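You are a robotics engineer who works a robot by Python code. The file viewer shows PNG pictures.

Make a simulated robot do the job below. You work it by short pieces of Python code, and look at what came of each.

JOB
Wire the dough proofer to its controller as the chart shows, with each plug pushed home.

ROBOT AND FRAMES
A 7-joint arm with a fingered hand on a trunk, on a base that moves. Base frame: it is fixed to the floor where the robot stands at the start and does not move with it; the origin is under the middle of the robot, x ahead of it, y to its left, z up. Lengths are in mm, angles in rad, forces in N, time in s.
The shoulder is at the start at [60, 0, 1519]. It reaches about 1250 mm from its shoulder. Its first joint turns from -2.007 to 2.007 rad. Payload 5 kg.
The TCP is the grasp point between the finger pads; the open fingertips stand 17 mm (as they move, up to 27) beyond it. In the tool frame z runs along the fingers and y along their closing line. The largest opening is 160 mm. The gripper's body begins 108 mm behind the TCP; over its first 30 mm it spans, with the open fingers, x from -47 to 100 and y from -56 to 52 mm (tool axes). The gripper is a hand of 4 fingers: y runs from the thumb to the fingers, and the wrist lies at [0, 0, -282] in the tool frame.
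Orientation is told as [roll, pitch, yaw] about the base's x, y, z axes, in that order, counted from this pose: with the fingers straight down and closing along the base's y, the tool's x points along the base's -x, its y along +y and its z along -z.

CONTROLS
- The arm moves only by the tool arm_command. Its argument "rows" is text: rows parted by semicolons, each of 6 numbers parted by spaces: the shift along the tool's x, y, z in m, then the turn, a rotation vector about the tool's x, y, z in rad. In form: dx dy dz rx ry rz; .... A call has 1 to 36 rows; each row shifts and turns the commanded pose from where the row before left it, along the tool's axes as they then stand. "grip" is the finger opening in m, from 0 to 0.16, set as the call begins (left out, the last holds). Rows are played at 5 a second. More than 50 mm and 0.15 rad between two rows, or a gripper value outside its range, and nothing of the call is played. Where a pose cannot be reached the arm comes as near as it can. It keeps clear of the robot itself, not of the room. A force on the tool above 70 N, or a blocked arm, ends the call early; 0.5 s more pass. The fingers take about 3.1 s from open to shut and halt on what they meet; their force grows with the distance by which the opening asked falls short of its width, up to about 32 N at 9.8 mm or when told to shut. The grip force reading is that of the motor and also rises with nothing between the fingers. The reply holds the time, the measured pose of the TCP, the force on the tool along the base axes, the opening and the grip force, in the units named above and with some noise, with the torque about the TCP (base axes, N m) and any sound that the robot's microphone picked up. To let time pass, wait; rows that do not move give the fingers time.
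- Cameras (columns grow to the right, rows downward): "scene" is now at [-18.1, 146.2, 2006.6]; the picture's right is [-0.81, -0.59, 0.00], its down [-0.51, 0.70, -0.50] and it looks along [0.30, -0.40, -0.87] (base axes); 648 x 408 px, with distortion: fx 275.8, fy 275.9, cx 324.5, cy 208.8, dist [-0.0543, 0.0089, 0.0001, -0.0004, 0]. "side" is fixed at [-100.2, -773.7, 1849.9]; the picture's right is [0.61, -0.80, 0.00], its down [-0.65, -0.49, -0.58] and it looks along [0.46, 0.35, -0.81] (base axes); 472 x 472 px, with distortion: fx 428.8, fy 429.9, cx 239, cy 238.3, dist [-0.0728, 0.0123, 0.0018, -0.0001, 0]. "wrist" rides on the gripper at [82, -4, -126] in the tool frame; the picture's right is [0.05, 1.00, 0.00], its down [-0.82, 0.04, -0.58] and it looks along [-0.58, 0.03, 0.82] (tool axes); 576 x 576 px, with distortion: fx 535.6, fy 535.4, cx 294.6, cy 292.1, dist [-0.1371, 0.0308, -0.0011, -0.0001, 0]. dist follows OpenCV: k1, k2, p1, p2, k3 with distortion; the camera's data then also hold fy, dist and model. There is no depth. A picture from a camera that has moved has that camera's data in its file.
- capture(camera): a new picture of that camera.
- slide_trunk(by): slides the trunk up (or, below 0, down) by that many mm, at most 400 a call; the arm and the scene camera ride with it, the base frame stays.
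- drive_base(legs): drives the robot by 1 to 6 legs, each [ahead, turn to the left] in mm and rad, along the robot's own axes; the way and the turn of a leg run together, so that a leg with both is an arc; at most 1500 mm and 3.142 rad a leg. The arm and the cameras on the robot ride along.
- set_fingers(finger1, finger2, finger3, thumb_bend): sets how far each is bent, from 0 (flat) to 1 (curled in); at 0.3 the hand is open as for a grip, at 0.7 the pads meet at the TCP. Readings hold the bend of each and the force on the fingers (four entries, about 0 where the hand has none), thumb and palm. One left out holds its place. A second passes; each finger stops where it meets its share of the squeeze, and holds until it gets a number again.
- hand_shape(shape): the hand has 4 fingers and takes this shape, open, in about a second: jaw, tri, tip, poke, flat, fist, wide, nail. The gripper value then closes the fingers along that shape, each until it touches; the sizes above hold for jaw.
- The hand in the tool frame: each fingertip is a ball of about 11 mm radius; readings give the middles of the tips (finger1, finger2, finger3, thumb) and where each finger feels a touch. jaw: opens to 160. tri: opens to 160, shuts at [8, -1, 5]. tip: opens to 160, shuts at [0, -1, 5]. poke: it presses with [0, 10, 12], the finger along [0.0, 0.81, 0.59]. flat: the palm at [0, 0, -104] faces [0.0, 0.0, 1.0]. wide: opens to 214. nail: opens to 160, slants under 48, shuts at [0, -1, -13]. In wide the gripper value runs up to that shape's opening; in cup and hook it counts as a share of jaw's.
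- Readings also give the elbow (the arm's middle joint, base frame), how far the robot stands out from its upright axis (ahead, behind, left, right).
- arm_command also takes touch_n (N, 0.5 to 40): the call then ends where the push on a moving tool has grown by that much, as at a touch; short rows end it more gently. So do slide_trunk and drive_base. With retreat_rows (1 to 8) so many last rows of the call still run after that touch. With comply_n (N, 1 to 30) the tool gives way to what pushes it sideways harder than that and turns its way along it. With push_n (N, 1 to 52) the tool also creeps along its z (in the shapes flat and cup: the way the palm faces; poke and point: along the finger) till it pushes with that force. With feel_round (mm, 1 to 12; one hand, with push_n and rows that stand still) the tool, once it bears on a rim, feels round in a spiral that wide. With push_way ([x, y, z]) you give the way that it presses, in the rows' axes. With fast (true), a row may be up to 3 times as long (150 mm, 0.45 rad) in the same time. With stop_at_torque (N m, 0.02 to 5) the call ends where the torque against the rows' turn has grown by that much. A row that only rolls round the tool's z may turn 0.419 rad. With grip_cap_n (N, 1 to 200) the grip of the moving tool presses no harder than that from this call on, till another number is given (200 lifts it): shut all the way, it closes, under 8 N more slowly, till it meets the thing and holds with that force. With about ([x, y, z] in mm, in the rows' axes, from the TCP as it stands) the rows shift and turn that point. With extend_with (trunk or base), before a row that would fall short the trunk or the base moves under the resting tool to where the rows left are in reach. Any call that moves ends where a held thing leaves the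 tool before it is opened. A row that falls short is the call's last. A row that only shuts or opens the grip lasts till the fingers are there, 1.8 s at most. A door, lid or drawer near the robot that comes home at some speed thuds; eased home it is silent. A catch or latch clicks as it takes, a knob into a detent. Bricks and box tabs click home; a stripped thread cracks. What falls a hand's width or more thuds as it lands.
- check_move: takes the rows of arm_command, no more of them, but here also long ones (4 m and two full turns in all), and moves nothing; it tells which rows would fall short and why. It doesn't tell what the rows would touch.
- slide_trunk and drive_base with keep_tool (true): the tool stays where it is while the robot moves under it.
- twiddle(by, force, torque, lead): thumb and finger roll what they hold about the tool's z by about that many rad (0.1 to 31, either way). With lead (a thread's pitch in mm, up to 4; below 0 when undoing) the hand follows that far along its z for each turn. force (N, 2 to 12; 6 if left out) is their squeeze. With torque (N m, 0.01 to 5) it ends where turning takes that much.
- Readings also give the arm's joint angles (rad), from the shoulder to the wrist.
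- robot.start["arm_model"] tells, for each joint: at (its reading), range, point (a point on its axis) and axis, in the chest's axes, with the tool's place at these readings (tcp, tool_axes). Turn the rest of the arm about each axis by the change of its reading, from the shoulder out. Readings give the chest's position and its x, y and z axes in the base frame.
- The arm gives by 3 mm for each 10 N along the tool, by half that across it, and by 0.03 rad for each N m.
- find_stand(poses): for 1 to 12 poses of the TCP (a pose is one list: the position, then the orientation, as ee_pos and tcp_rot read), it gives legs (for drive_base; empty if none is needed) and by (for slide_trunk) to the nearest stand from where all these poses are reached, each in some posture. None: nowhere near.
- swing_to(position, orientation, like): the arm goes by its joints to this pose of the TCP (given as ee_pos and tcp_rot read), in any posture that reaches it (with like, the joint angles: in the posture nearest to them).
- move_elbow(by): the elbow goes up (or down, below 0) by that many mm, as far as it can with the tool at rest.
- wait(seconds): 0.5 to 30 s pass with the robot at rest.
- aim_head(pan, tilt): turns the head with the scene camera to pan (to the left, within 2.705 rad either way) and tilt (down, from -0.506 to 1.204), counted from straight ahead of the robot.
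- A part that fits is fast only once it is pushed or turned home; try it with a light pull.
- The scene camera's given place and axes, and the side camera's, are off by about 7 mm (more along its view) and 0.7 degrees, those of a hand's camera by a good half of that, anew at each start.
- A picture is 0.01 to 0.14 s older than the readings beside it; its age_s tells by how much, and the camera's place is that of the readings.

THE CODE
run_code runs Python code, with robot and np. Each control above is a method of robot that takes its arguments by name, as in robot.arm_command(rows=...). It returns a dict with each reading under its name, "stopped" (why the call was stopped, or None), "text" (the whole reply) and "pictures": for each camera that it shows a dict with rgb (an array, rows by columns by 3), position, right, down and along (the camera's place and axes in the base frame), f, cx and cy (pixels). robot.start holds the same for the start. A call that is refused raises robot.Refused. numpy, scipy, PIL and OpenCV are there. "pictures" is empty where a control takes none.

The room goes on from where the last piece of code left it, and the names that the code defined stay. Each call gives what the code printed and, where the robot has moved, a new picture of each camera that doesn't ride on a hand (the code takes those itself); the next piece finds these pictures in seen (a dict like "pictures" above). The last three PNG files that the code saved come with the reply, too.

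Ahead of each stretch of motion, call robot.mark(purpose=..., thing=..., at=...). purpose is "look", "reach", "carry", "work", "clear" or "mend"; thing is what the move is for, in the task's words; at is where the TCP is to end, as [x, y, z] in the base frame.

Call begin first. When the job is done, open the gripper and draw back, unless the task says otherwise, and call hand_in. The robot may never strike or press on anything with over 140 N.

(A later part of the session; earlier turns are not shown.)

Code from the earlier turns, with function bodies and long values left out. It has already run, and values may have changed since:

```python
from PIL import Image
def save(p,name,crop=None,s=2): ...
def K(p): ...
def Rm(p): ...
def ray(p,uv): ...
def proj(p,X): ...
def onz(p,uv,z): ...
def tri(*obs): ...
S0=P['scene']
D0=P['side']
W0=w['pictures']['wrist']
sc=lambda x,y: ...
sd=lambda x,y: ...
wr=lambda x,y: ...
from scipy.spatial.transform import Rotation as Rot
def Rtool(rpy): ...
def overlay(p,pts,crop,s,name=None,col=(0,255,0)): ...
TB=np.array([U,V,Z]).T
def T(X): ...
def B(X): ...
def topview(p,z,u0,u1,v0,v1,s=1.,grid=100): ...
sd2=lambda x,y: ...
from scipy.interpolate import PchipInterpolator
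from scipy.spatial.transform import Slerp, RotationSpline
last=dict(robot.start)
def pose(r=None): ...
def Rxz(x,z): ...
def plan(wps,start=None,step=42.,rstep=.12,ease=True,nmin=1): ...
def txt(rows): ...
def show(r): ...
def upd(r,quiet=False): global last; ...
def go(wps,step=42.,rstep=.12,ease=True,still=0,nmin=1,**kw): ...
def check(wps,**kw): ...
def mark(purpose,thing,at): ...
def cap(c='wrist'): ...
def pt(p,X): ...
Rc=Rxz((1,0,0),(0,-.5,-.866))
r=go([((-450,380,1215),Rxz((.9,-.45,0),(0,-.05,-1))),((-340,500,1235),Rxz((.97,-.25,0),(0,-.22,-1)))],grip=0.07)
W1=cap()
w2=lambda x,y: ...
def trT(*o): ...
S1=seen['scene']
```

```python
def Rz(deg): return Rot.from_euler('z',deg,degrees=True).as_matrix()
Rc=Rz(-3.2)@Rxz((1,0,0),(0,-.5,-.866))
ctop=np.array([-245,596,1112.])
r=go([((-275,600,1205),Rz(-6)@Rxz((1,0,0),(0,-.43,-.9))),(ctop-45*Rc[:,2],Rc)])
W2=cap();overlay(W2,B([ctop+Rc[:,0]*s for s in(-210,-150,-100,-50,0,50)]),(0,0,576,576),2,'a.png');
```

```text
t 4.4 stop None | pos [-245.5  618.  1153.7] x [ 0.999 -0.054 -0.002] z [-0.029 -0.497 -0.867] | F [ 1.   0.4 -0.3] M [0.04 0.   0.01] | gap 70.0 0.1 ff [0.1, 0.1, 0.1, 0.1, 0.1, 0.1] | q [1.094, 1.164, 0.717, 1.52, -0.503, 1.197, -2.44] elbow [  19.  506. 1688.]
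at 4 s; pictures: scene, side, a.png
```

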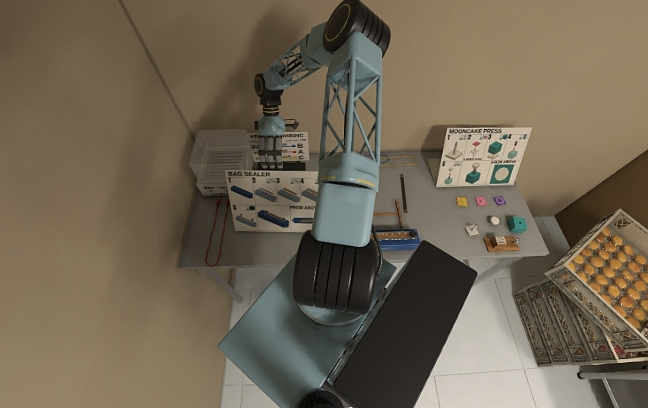

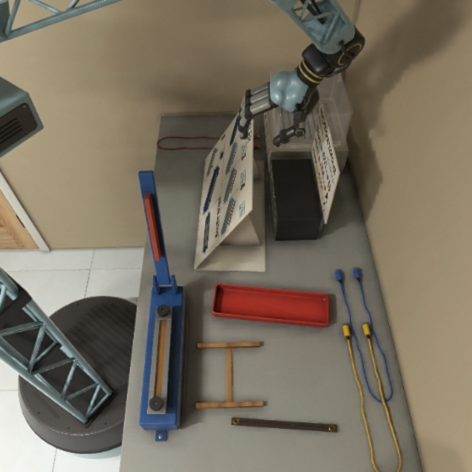

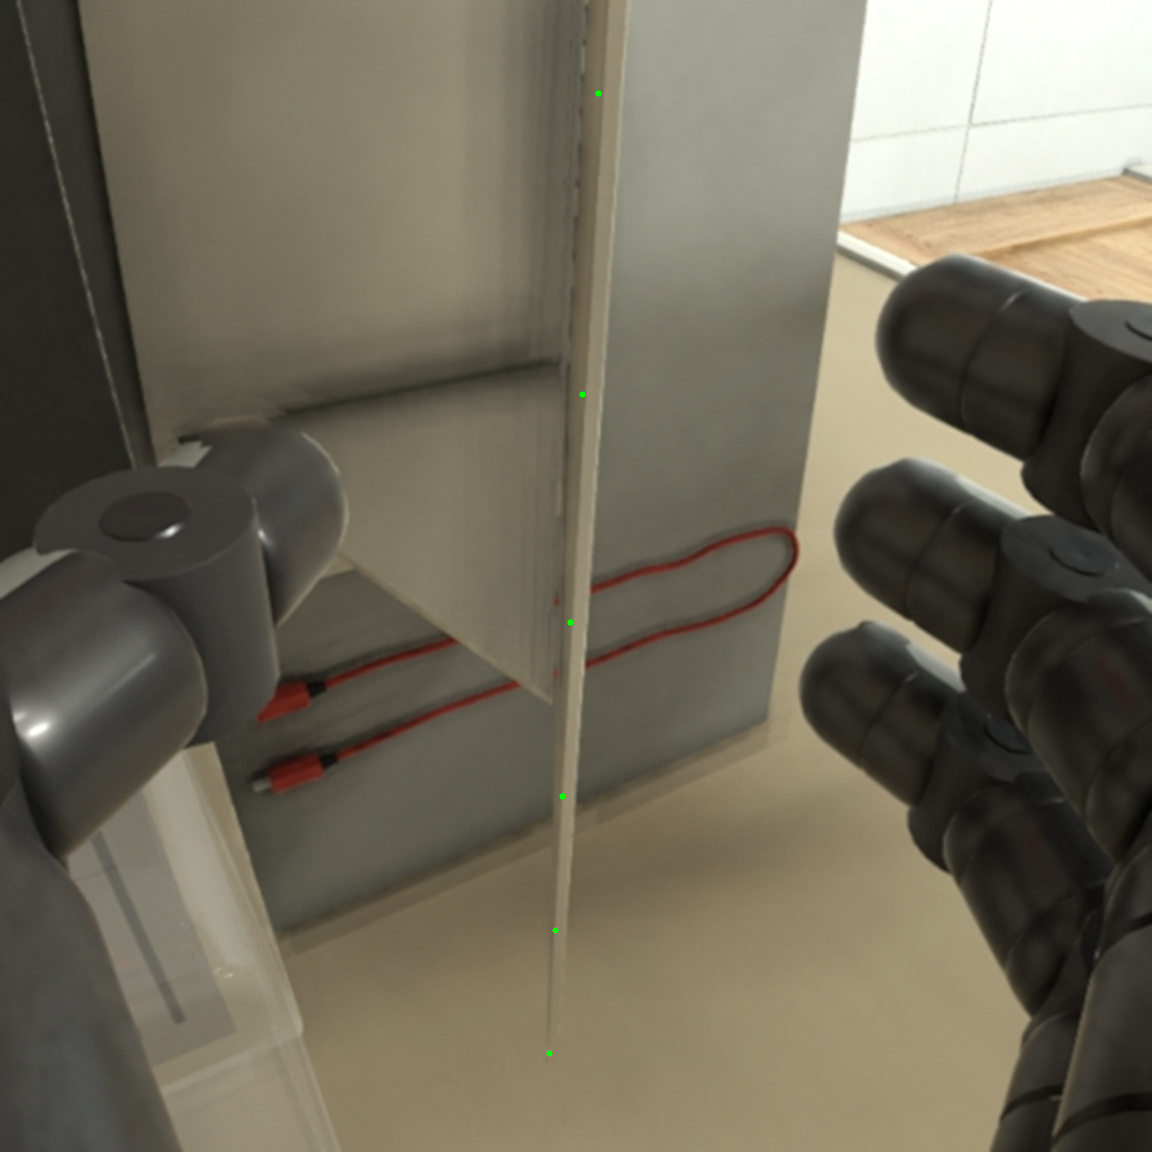

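```python
def stack(c='wrist',n=4):
    ps=[cap(c) for _ in range(n)];p=dict(ps[-1]);p['rgb']=np.mean([q['rgb'] for q in ps],0).round().astype(np.uint8)
    p['position']=np.mean([q['position'] for q in ps],0)
    for k in('right','down','along'):
        a=np.mean([q[k] for q in ps],0);p[k]=a/np.linalg.norm(a)
    return p
W2=stack()
save(W2,'a.png',(105,320,205,420),10)
im=np.clip(W2['rgb'].astype(float)*2.2,0,255).astype(np.uint8);save(im,'b.png',(0,0,150,300),4)
Image.fromarray(topview(W2,860,-620,-500,560,680,8,20)).save('c.png')
print(T(onz(W2,w2(80,0),853)),T(onz(W2,w2(150,440),853)),T(onz(W2,w2(768,718),850)),T(onz(W2,w2(866,0),850)))
print(trT((W0,wr(583,320)),(W1,w2(873,608)),(W2,w2(768,718))))
```

```text
[-203.04   636.881  853.   ] [-364.311  647.61   853.   ] [-685.618  298.272  850.   ] [-227.368  295.325  850.   ]
(array([-695.4,  292.9,  843.5]), [0.6, 0.9, 1.4])
at 4 s; pictures: a.png, b.png, c.png
```

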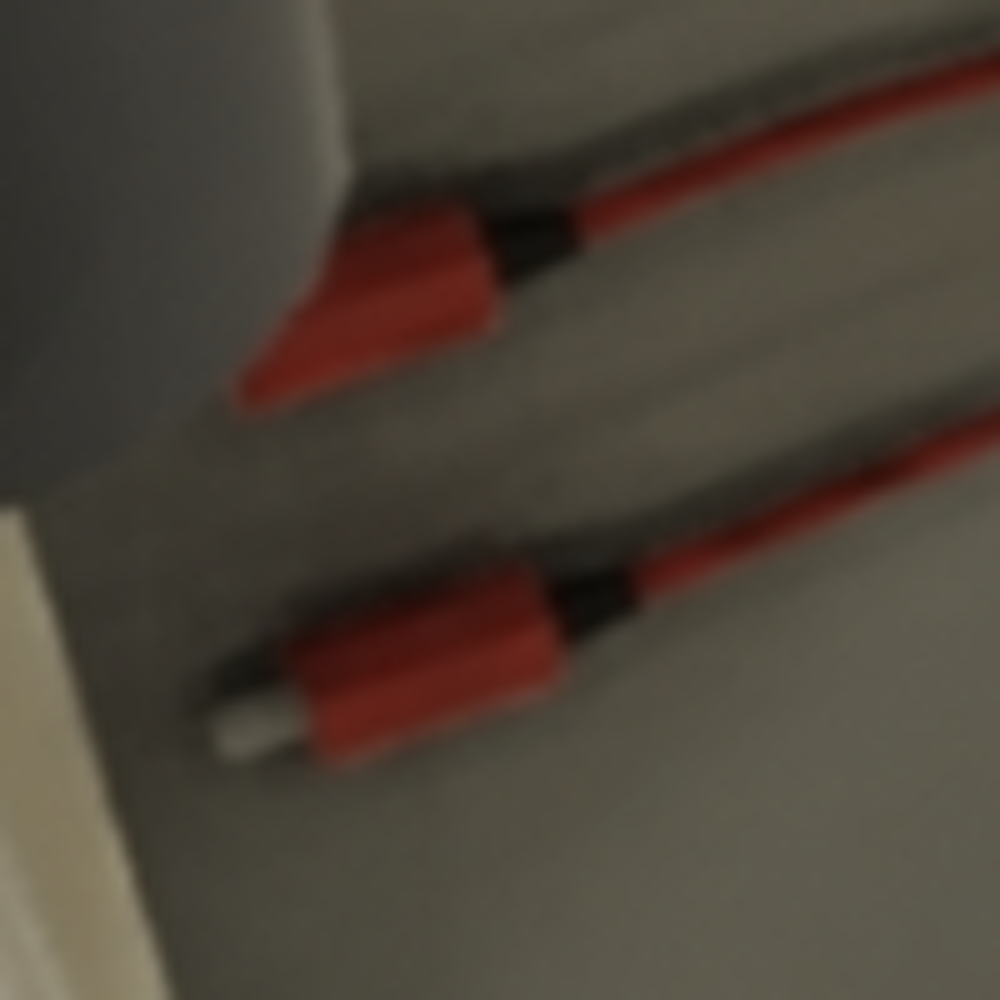

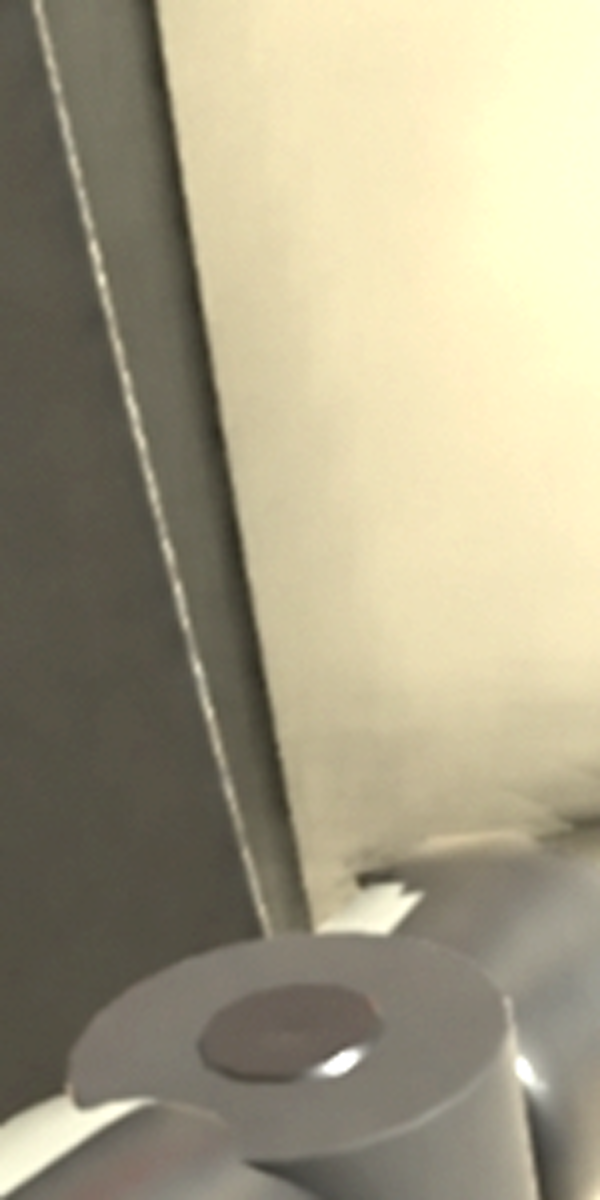

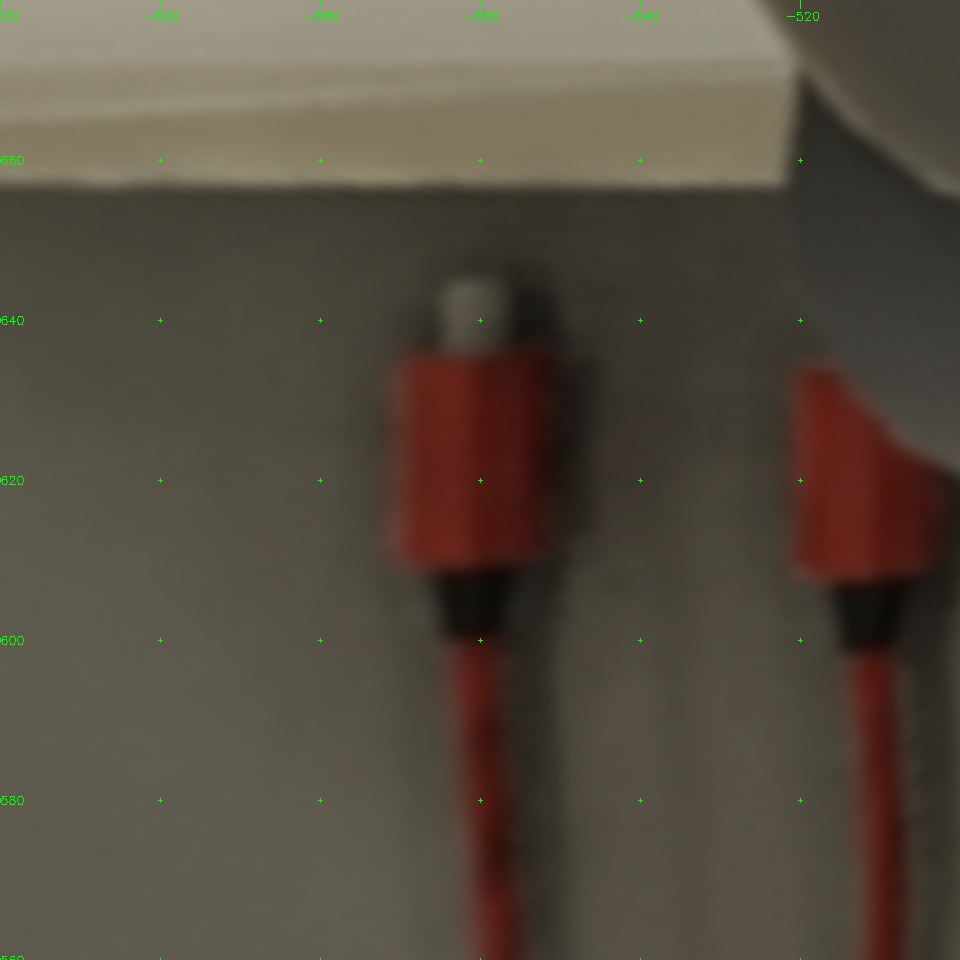

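```python
Gc=ctop+38*Rc[:,2]+1.5*Rc[:,1]
mark('reach','bag sealer card that blocks the sockets',Gc)
r=go([(Gc,Rc)],step=28,grip=0.04)
r=upd(robot.arm_command(rows='0 0 0 0 0 0',grip=0.0))
r=upd(robot.wait(seconds=0.5))
print(r['fingertips'],r['bend'])
cardpose0=pose()
W3=cap();save(W3,'a.png',None,1.5)
```

```text
t 6.0 stop None | pos [-245.3  576.7 1077.3] x [ 0.998 -0.057  0.002] z [-0.027 -0.5   -0.865] | F [0.4 0.3 0.1] M [-0.03  0.05 -0.02] | gap 40.7 0.1 ff [0.0, 0.0, 0.1, 0.0, 0.0, 0.0] | q [1.087, 1.236, 0.677, 1.595, -0.56, 1.063, -2.4] elbow [  19.  518. 1648.]
t 8.1 stop None | pos [-244.9  576.8 1077.2] x [ 0.998 -0.057  0.002] z [-0.027 -0.5   -0.865] | F [ 1.  -1.   0.1] M [-0.03  0.03  0.03] | gap 0.0 31.6 ff [3.6, 4.0, 4.1, 0.0, 11.1, 0.0] | q [1.087, 1.236, 0.677, 1.597, -0.559, 1.063, -2.4] elbow [  18.  515. 1649.]
  >> touch: [[29.4, 0.8, 5.8], [0.3, 1.4, 6.4], [-29.9, 1.3, 6.1], [0.1, -1.9, 3.9]]
t 8.6 stop None | pos [-244.9  576.9 1076.9] x [ 0.998 -0.057 -0.001] z [-0.03  -0.5   -0.865] | F [ 0.6 -0.7 -0.8] M [-0.07  0.02  0.04] | gap 0.0 32.1 ff [9.0, 10.1, 10.2, 0.0, 28.9, 0.1] | q [1.087, 1.236, 0.677, 1.595, -0.559, 1.065, -2.402] elbow [  21.  514. 1648.]
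  >> touch: [[30.0, 0.1, 6.5], [-0.4, 0.5, 5.9], [-30.4, 0.4, 6.2], [0.0, -2.9, 2.8]]
[[30.0, 7.6, 6.1], [0.2, 8.0, 5.9], [-30.2, 7.9, 6.0], [-0.3, -12.8, 3.5]] [0.71, 0.71, 0.71, 0.7]
at 9 s; pictures: scene, side, a.png
```

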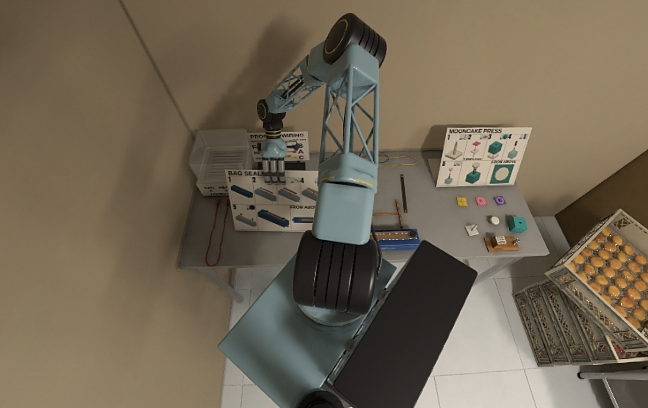

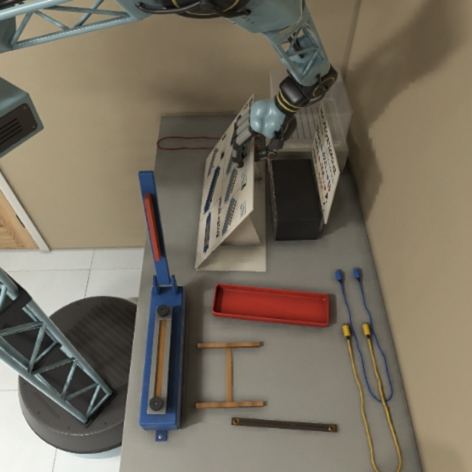

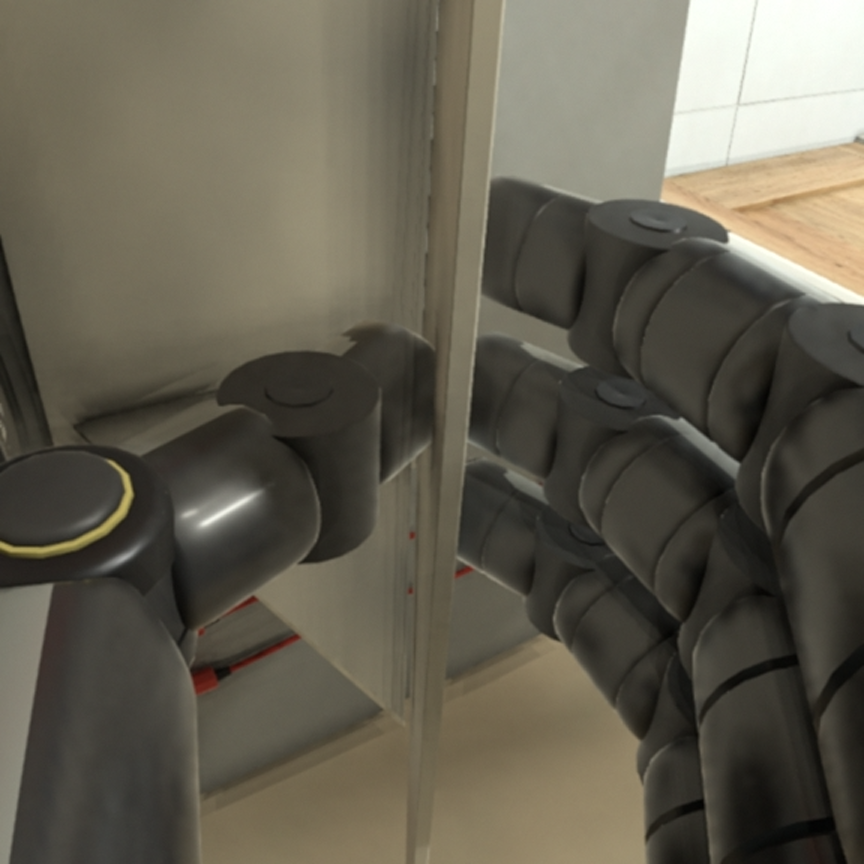

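```python
mark('carry','bag sealer card that blocks the sockets',cardpose0[0]+[0,-15,35])
r=go([(cardpose0[0]+[0,-15,35],None)],step=6,ease=False,touch_n=12,still=2)
W4=cap();save(W4,'a.png',None,1.5)
```

```text
t 10.7 stop None | pos [-245.9  561.7 1113.2] x [ 0.998 -0.057  0.002] z [-0.027 -0.497 -0.867] | F [-0.5  0.  -2.1] M [-0.   -0.04  0.01] | gap 0.0 31.8 ff [9.2, 10.2, 9.9, 0.0, 30.1, 0.1] | q [1.105, 1.168, 0.7, 1.669, -0.539, 1.061, -2.381] elbow [  23.  504. 1683.]
  >> touch: [[30.2, 0.6, 5.1], [-0.4, -0.1, 5.1], [-29.2, 0.3, 4.9], [-0.5, -2.0, 4.1]]
at 11 s; pictures: scene, side, a.png
```

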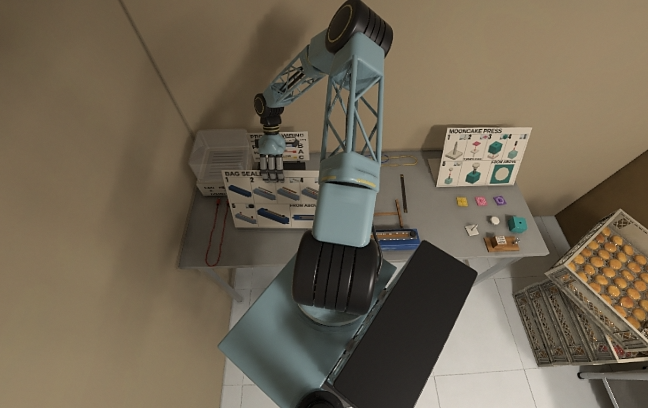

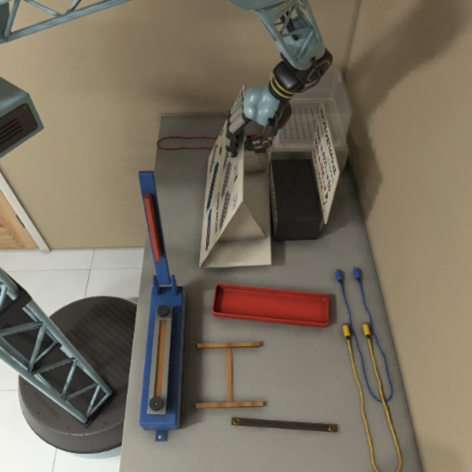

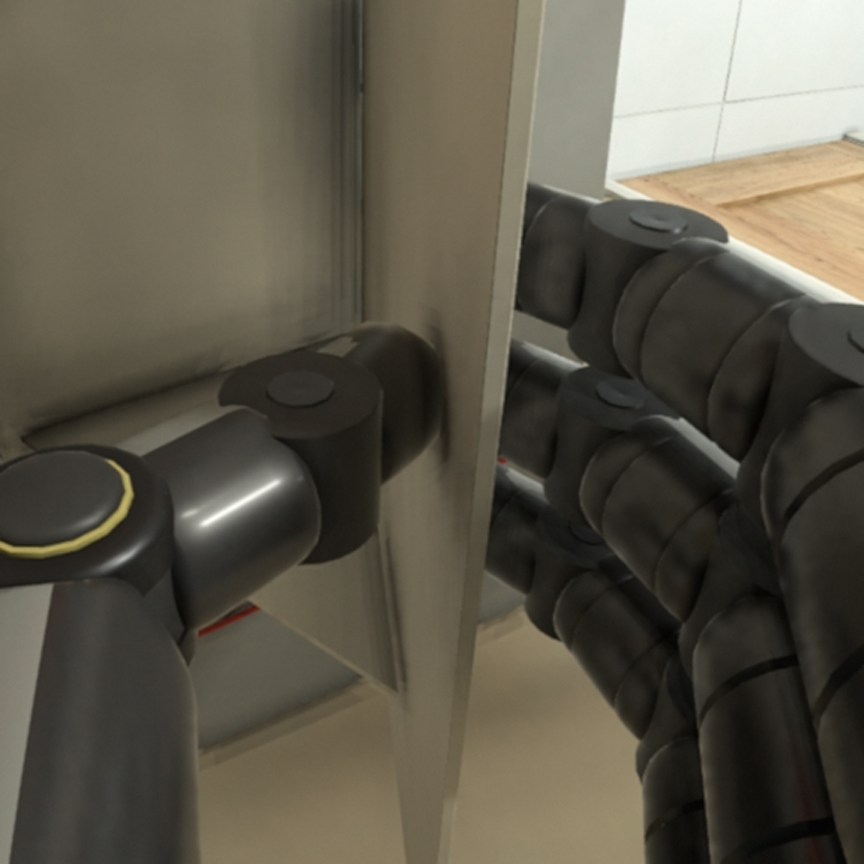

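```python
def Rcard(yaw,tilt): 
    t=np.radians(tilt);return Rz(yaw)@Rxz((1,0,0),(0,-np.sin(t),-np.cos(t)))
wpsB=[((-235,560,1195),Rcard(-3,38)),((110,585,1215),Rcard(-5,38)),((360,560,1215),Rcard(-55,38)),((520,440,1180),Rcard(-90,38))]
check(wpsB+[((520,440,1077),Rcard(-90,30))])
S=stack('scene',6);D=stack('side',6)
a=topview(S,850,100,800,200,950,1.4);b=topview(D,850,100,800,200,950,1.4)
Image.fromarray(np.hstack([a,b])).save('a.png')
```

```text
29 every row is in reach
fingertips at the last pose, as now bent (base frame): [[-143.0, -637.0, 1077.0], [-125.0, -660.0, 1077.0], [-105.0, -683.0, 1077.0], [-139.0, -672.0, 1069.0]]
at 11 s; pictures: scene, side, a.png
```

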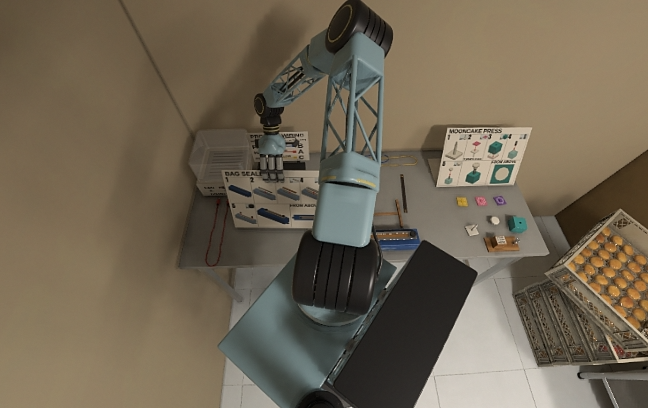

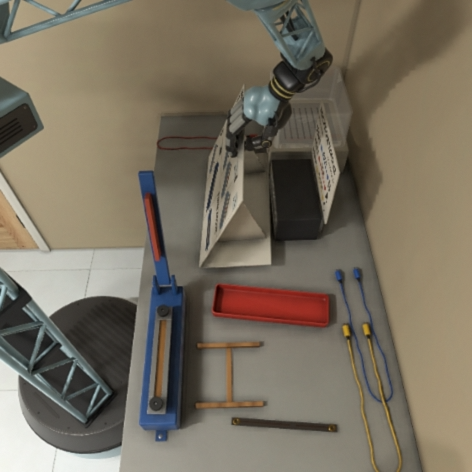

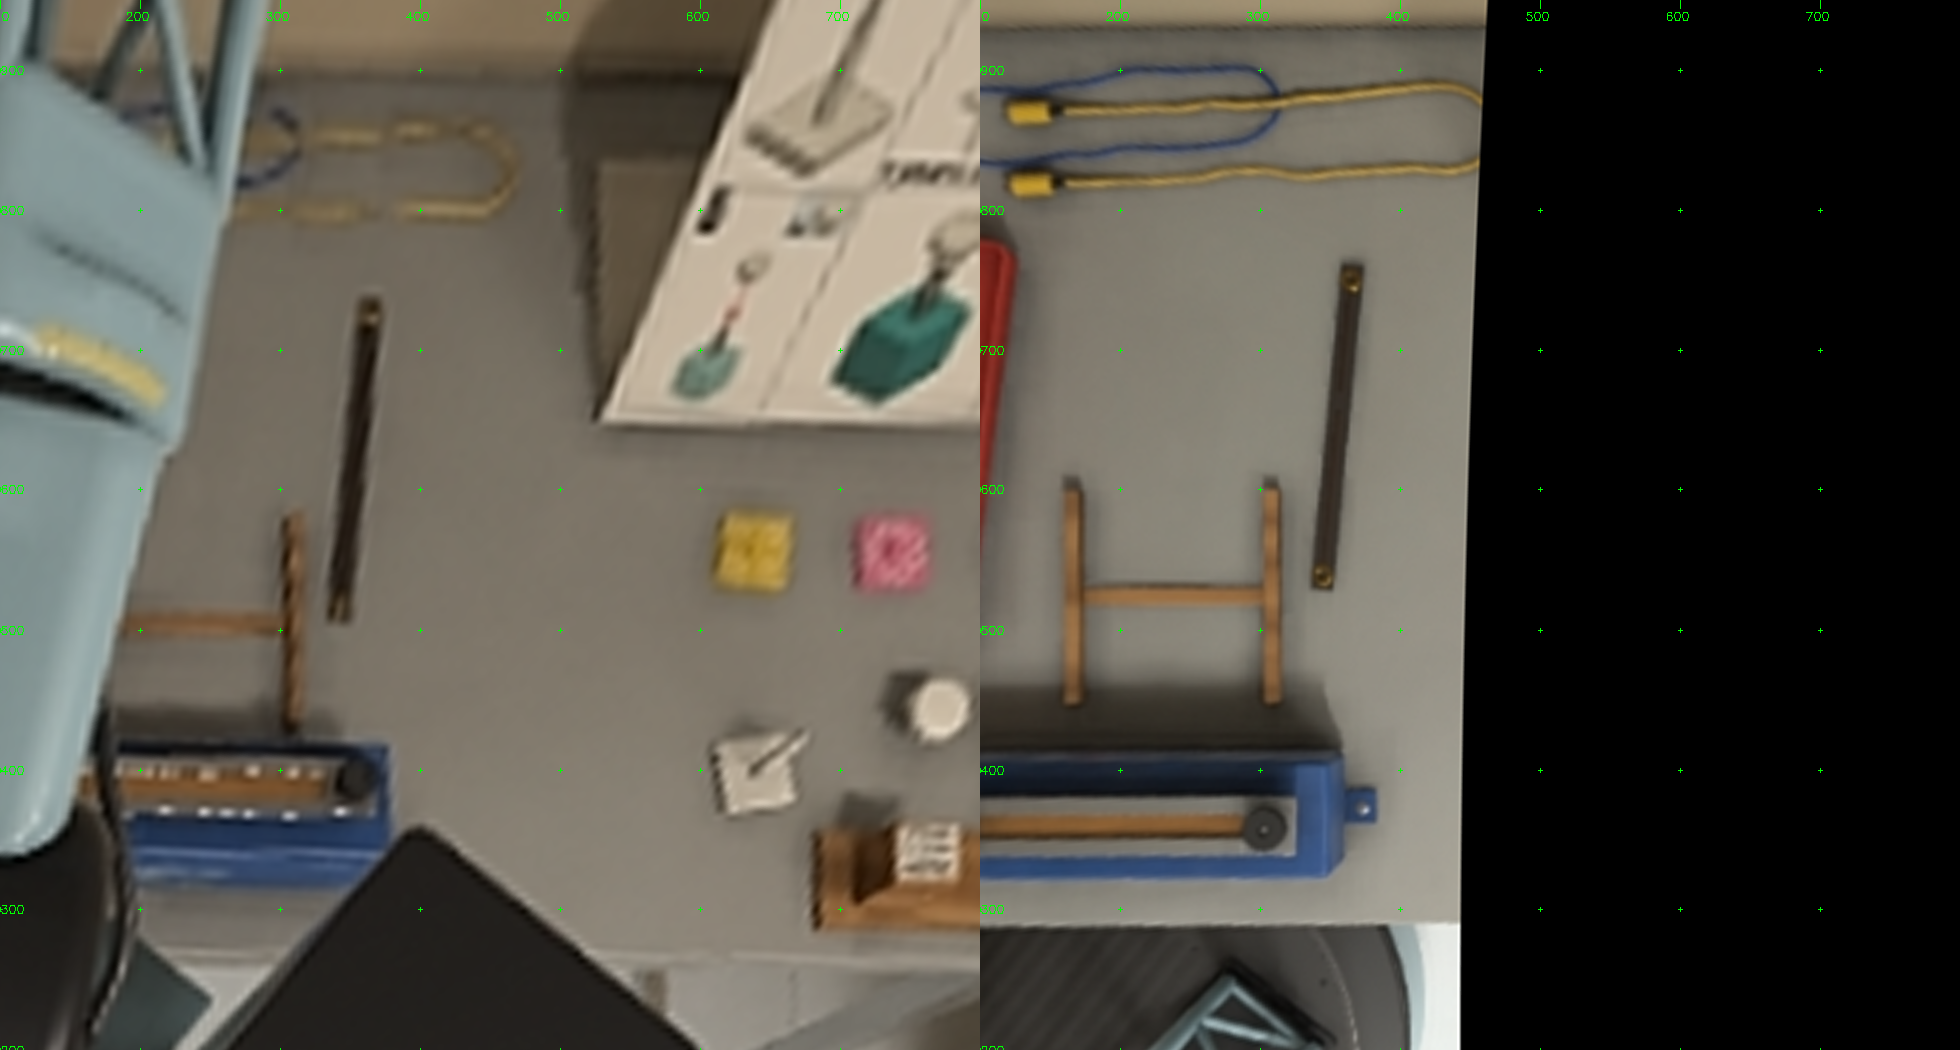

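```python
mark('carry','bag sealer card, set aside to free the sockets',(520,440,1077))
r=go([((-240,560,1190),Rcard(-3,38)),((-120,575,1218),Rcard(-3,39)),((130,585,1220),Rcard(-6,39))],step=36)
W5=stack();save(W5,'a.png',None,1.5)
S=stack('scene',6);save(S,'b.png',(180,115,350,245),7)
```

```text
t 14.3 stop None | pos [ 129.   584.5 1218.3] x [ 0.994 -0.107 -0.001] z [-0.068 -0.627 -0.776] | F [ 1.   0.2 -3.2] M [ 0.07 -0.03  0.01] | gap 0.0 32.3 ff [10.3, 10.2, 10.6, 0.0, 32.1, 0.1] | q [1.573, 1.068, 0.642, 1.529, -0.557, 1.471, -2.864] elbow [ 218.  407. 1730.]
  >> touch: [[30.1, 1.6, 4.4], [-0.3, 1.6, 3.8], [-29.9, 1.5, 4.1], [-0.2, -2.5, 5.0]]
at 14 s; pictures: scene, side, a.png, b.png
```

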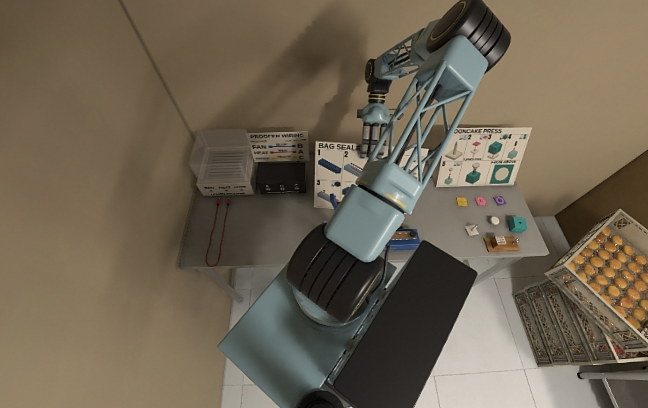

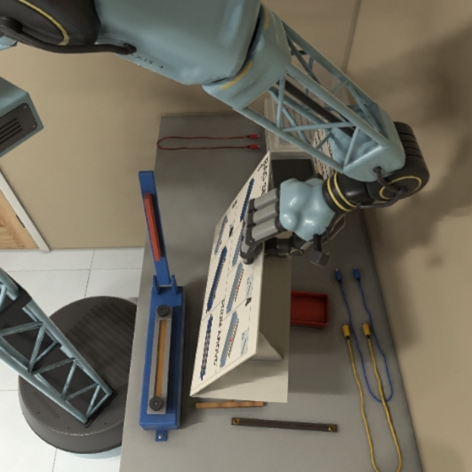

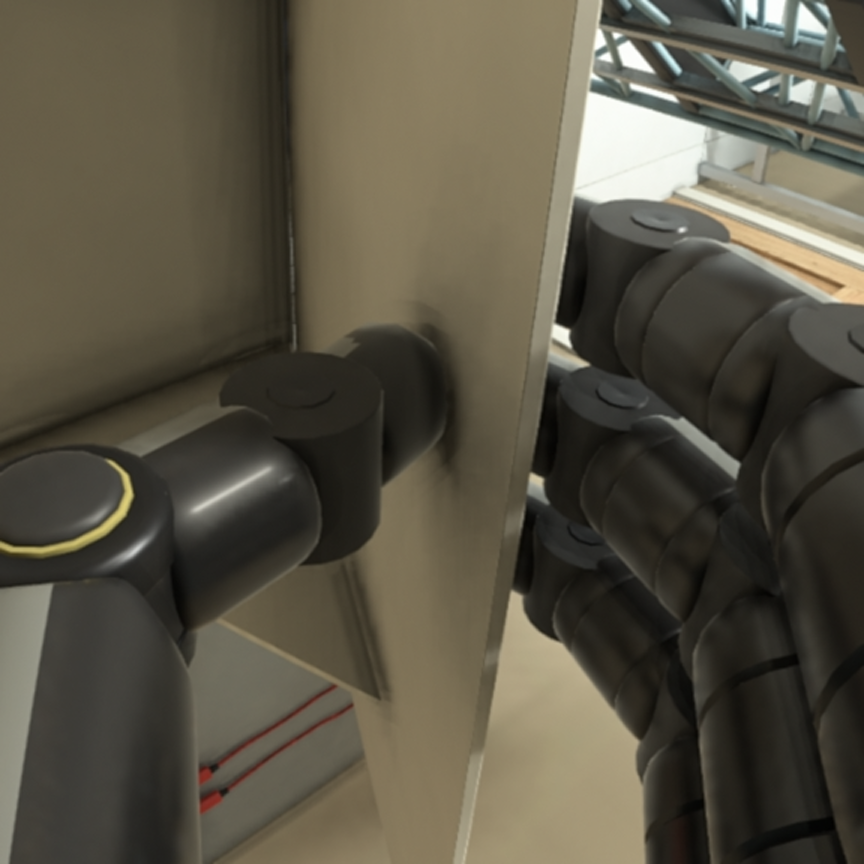

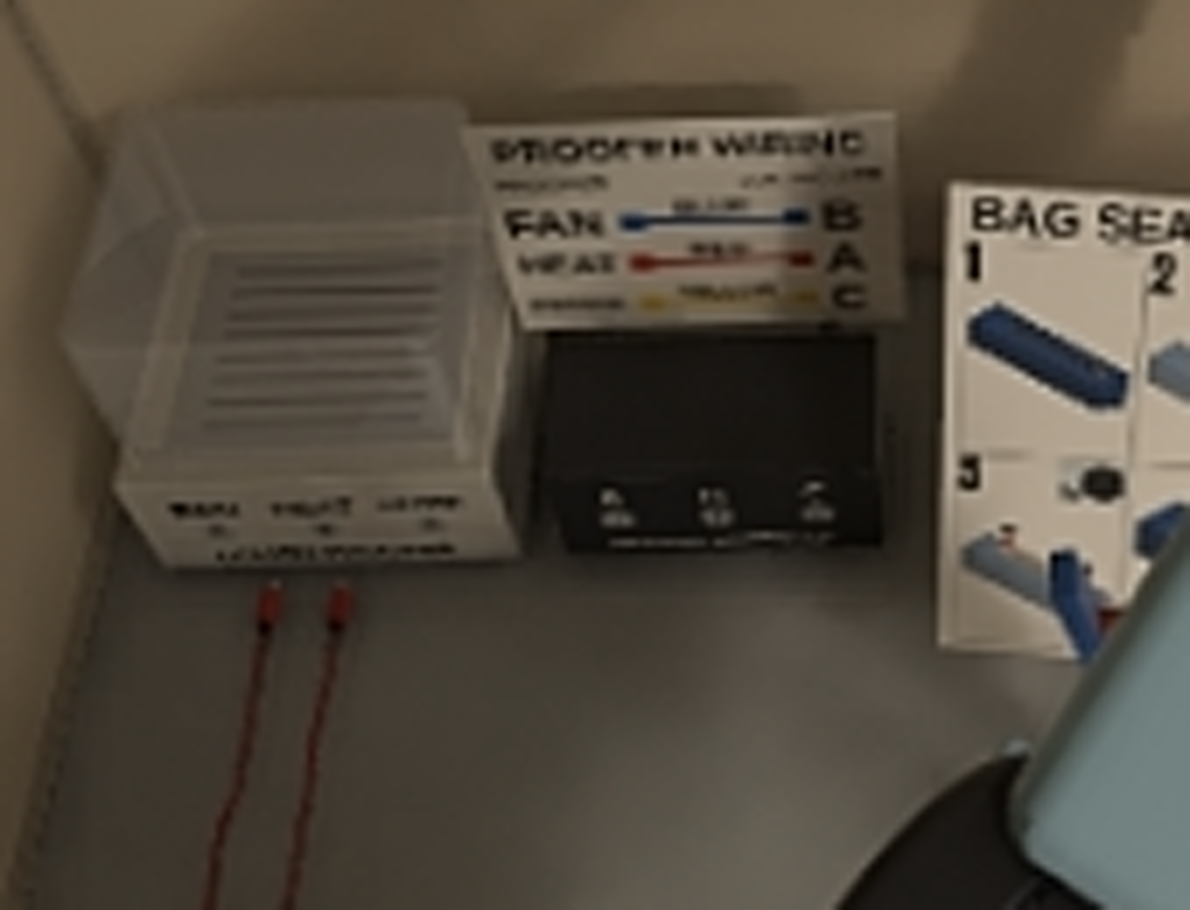

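```python
p,R=pose()
def swing(Wp,p,R,uv,rad):
    best=[]
    for a in np.arange(-5,35,.25):
        d=R@np.array([0,-np.sin(np.radians(a)),np.cos(np.radians(a))])
        c=p+R@np.array([0,-1,5])+d*rad
        L=np.array([pt(Wp,c+R[:,0]*s) for s in np.arange(-200,60,2.)])
        best.append((np.linalg.norm(L-uv,axis=1).min(),a))
    return min(best)
print(swing(W5,p,R,wr(291,200),250),swing(W5,p,R,wr(552,300),-43))
def cardpts(p,R,a):
    # corners of the card for swing a (deg)
    Rk=R@Rot.from_euler('x',a,degrees=True).as_matrix()
    o=p+R@np.array([0,-1,5]);x,y,z=Rk.T
    back=-(y*.866+z*.5)
    out=[]
    for s in(-210,210):
        top=o+x*s-z*43;bot=o+x*s+z*254;out+=[top,bot,bot+back*192]
    return np.array(out)
D=seen['side']
for a in(12,16,20): print(a,cardpts(p,R,a).round(0)[3:].tolist())
overlay(D,B(cardpts(p,R,16)),(150,130,360,430),4,'a.png');
```

```text
(np.float64(0.9302780897902586), np.float64(15.75)) (np.float64(3.498872597452301), np.float64(16.5))
12 [[340.0, 579.0, 1252.0], [325.0, 444.0, 988.0], [345.0, 635.0, 997.0]]
16 [[339.0, 576.0, 1253.0], [327.0, 460.0, 980.0], [347.0, 650.0, 1003.0]]
20 [[339.0, 574.0, 1254.0], [328.0, 477.0, 974.0], [349.0, 664.0, 1010.0]]
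at 14 s; pictures: a.png
```

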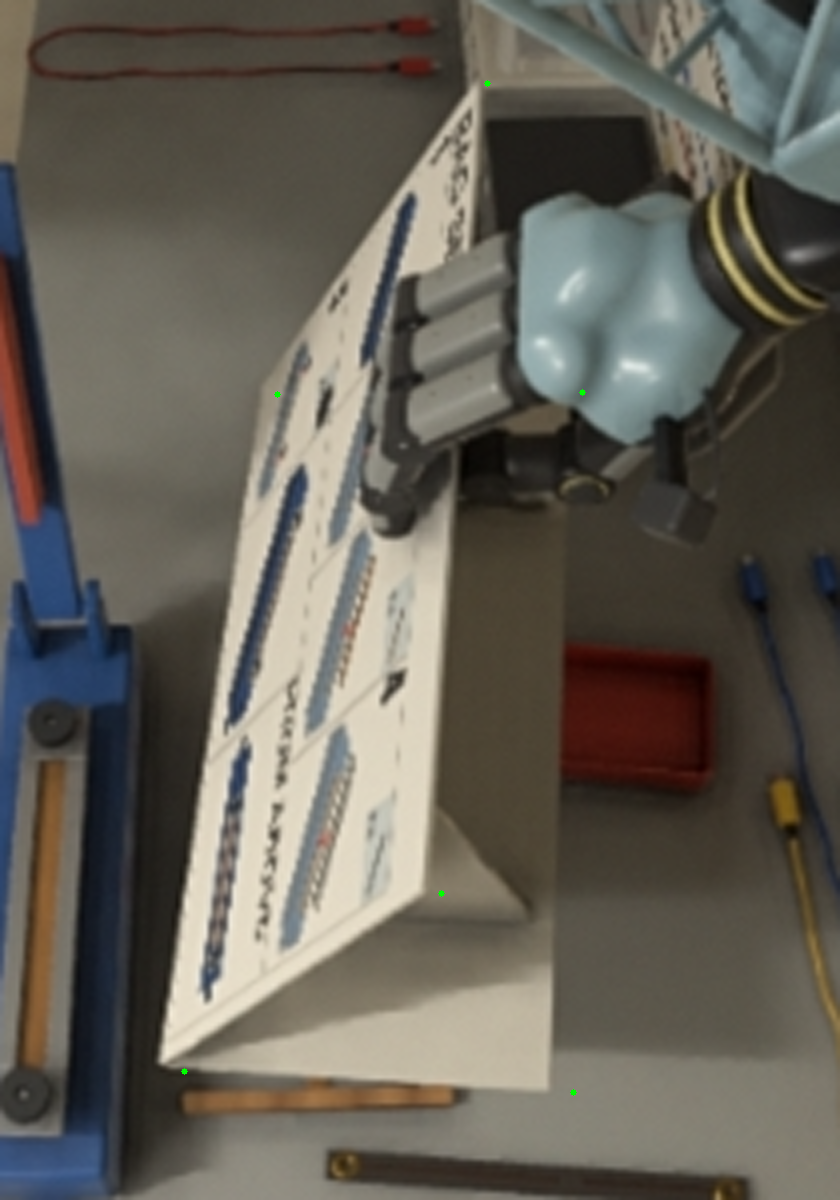

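```python
r=go([((345,560,1220),Rcard(-52,39)),((480,455,1200),Rcard(-86,38)),((498,440,1125),Rcard(-90,37))],step=34,rstep=.1)
W6=stack();save(W6,'a.png',None,1.5)
S=stack('scene',6);D=stack('side',4)
a=topview(S,850,100,800,150,950,1.2);b=topview(D,850,100,800,150,950,1.2)
Image.fromarray(np.hstack([a,b])).save('b.png')
```

```text
t 18.6 stop None | pos [ 499.3  438.9 1126.9] x [ 0.007 -1.    -0.001] z [-0.597 -0.004 -0.802] | F [ 0.5 -0.2 -2.1] M [-0.02 -0.12  0.  ] | gap 0.0 31.9 ff [10.3, 10.2, 10.5, 0.0, 32.3, 0.0] | q [1.957, 1.187, 0.003, 1.218, 0.3, 1.325, -2.798] elbow [ 371.  272. 1664.]
  >> touch: [[30.4, 0.6, 3.4], [-0.1, 1.1, 3.3], [-30.0, 1.1, 4.2], [-0.1, -3.2, 5.8]]
at 19 s; pictures: scene, side, a.png, b.png
```

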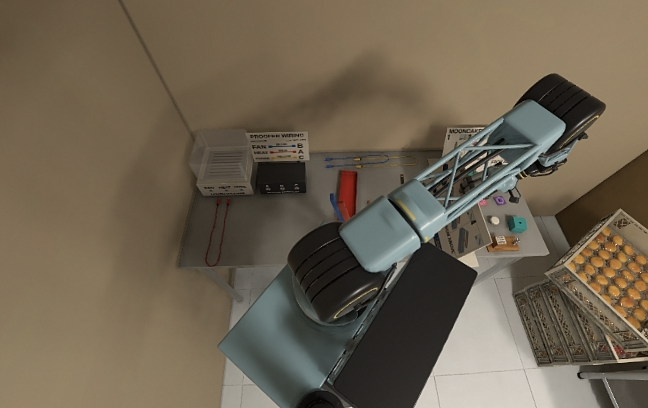

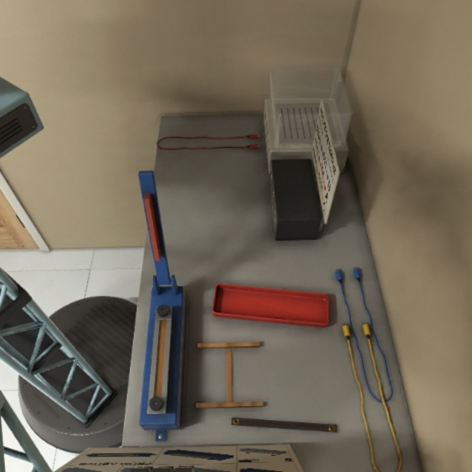

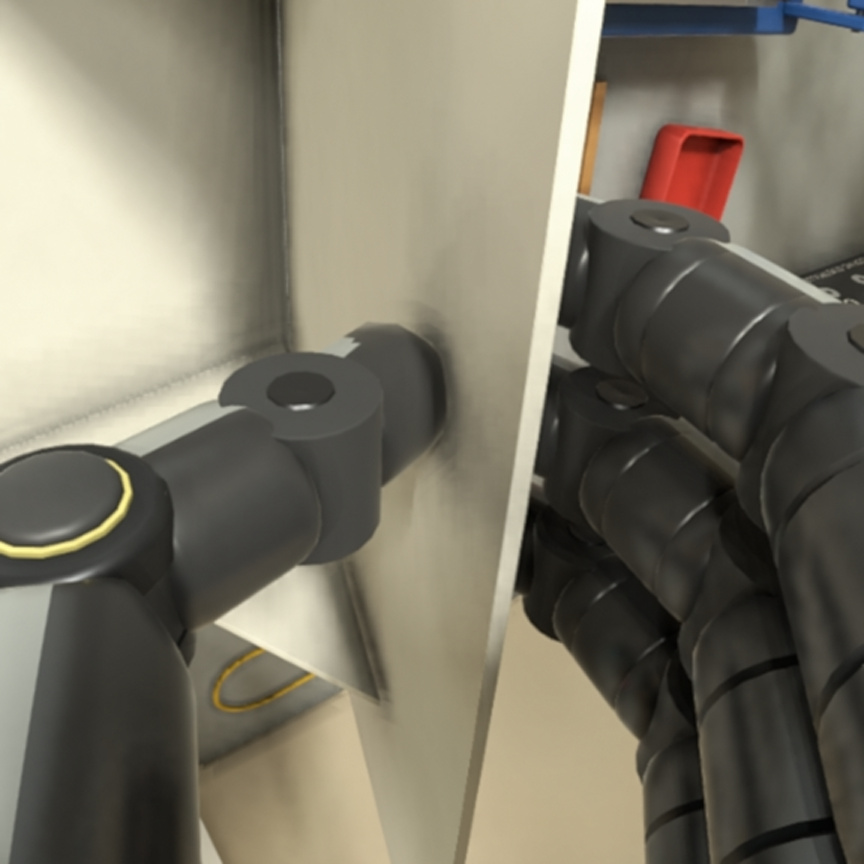

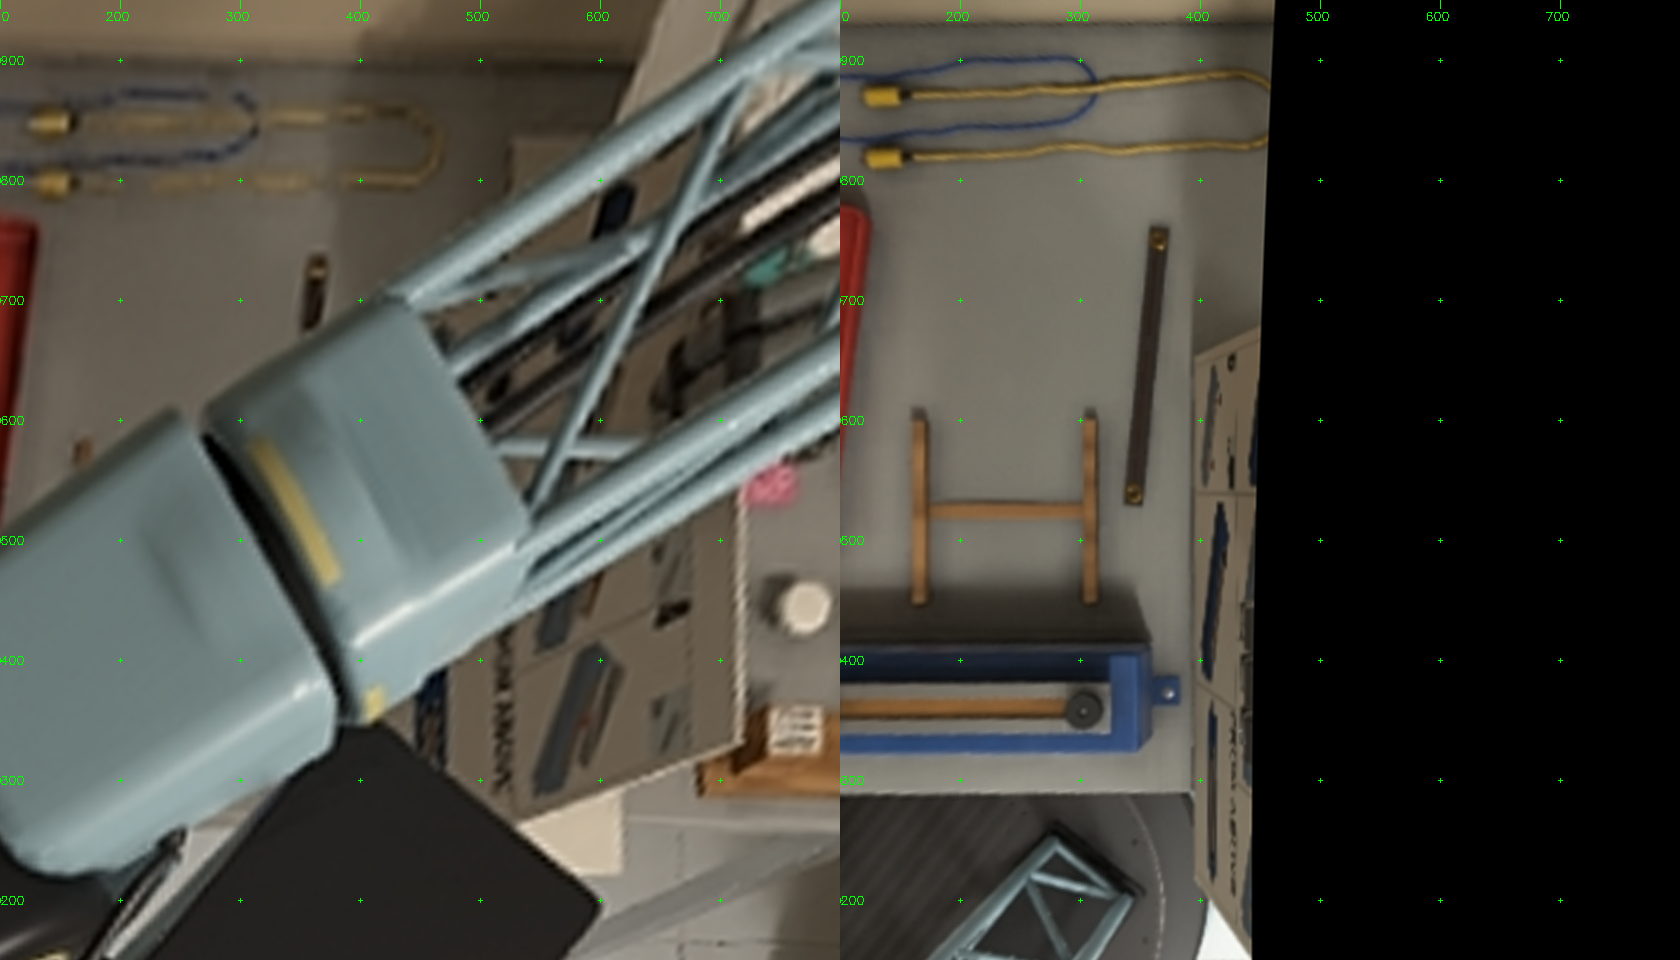

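```python
r=go([((492,438,1096),Rcard(-90,36)),((507,438,1086),Rcard(-90,33)),((523,438,1077),Rcard(-90,30))],step=8,rstep=.04,ease=False,touch_n=6,still=2)
W7=cap();save(W7,'a.png',None,1.5)
p,R=pose();print(swing(W7,p,R,wr(430,200),250))
```

```text
t 20.8 stop stopped in row 6: the force on the tool changed by as much as was asked; the commanded pose now lies on the row's line, as far along as the tool got | pos [ 492.7  440.3 1096.2] x [-0.01  -1.     0.002] z [-0.588  0.004 -0.809] | F [ 1.4 -0.7 -0.5] M [-0.04 -0.07  0.02] | gap 0.0 31.6 ff [9.8, 9.9, 10.4, 0.1, 31.2, 0.0] | q [1.936, 1.216, -0.028, 1.229, 0.339, 1.278, -2.813] elbow [ 370.  284. 1651.]
  >> touch: [[29.5, 0.2, 4.0], [-0.4, 0.6, 4.3], [-30.5, -0.2, 3.1], [0.8, -2.9, 4.0]]
(np.float64(1.314077319692477), np.float64(1.0))
at 21 s; pictures: scene, side, a.png
```

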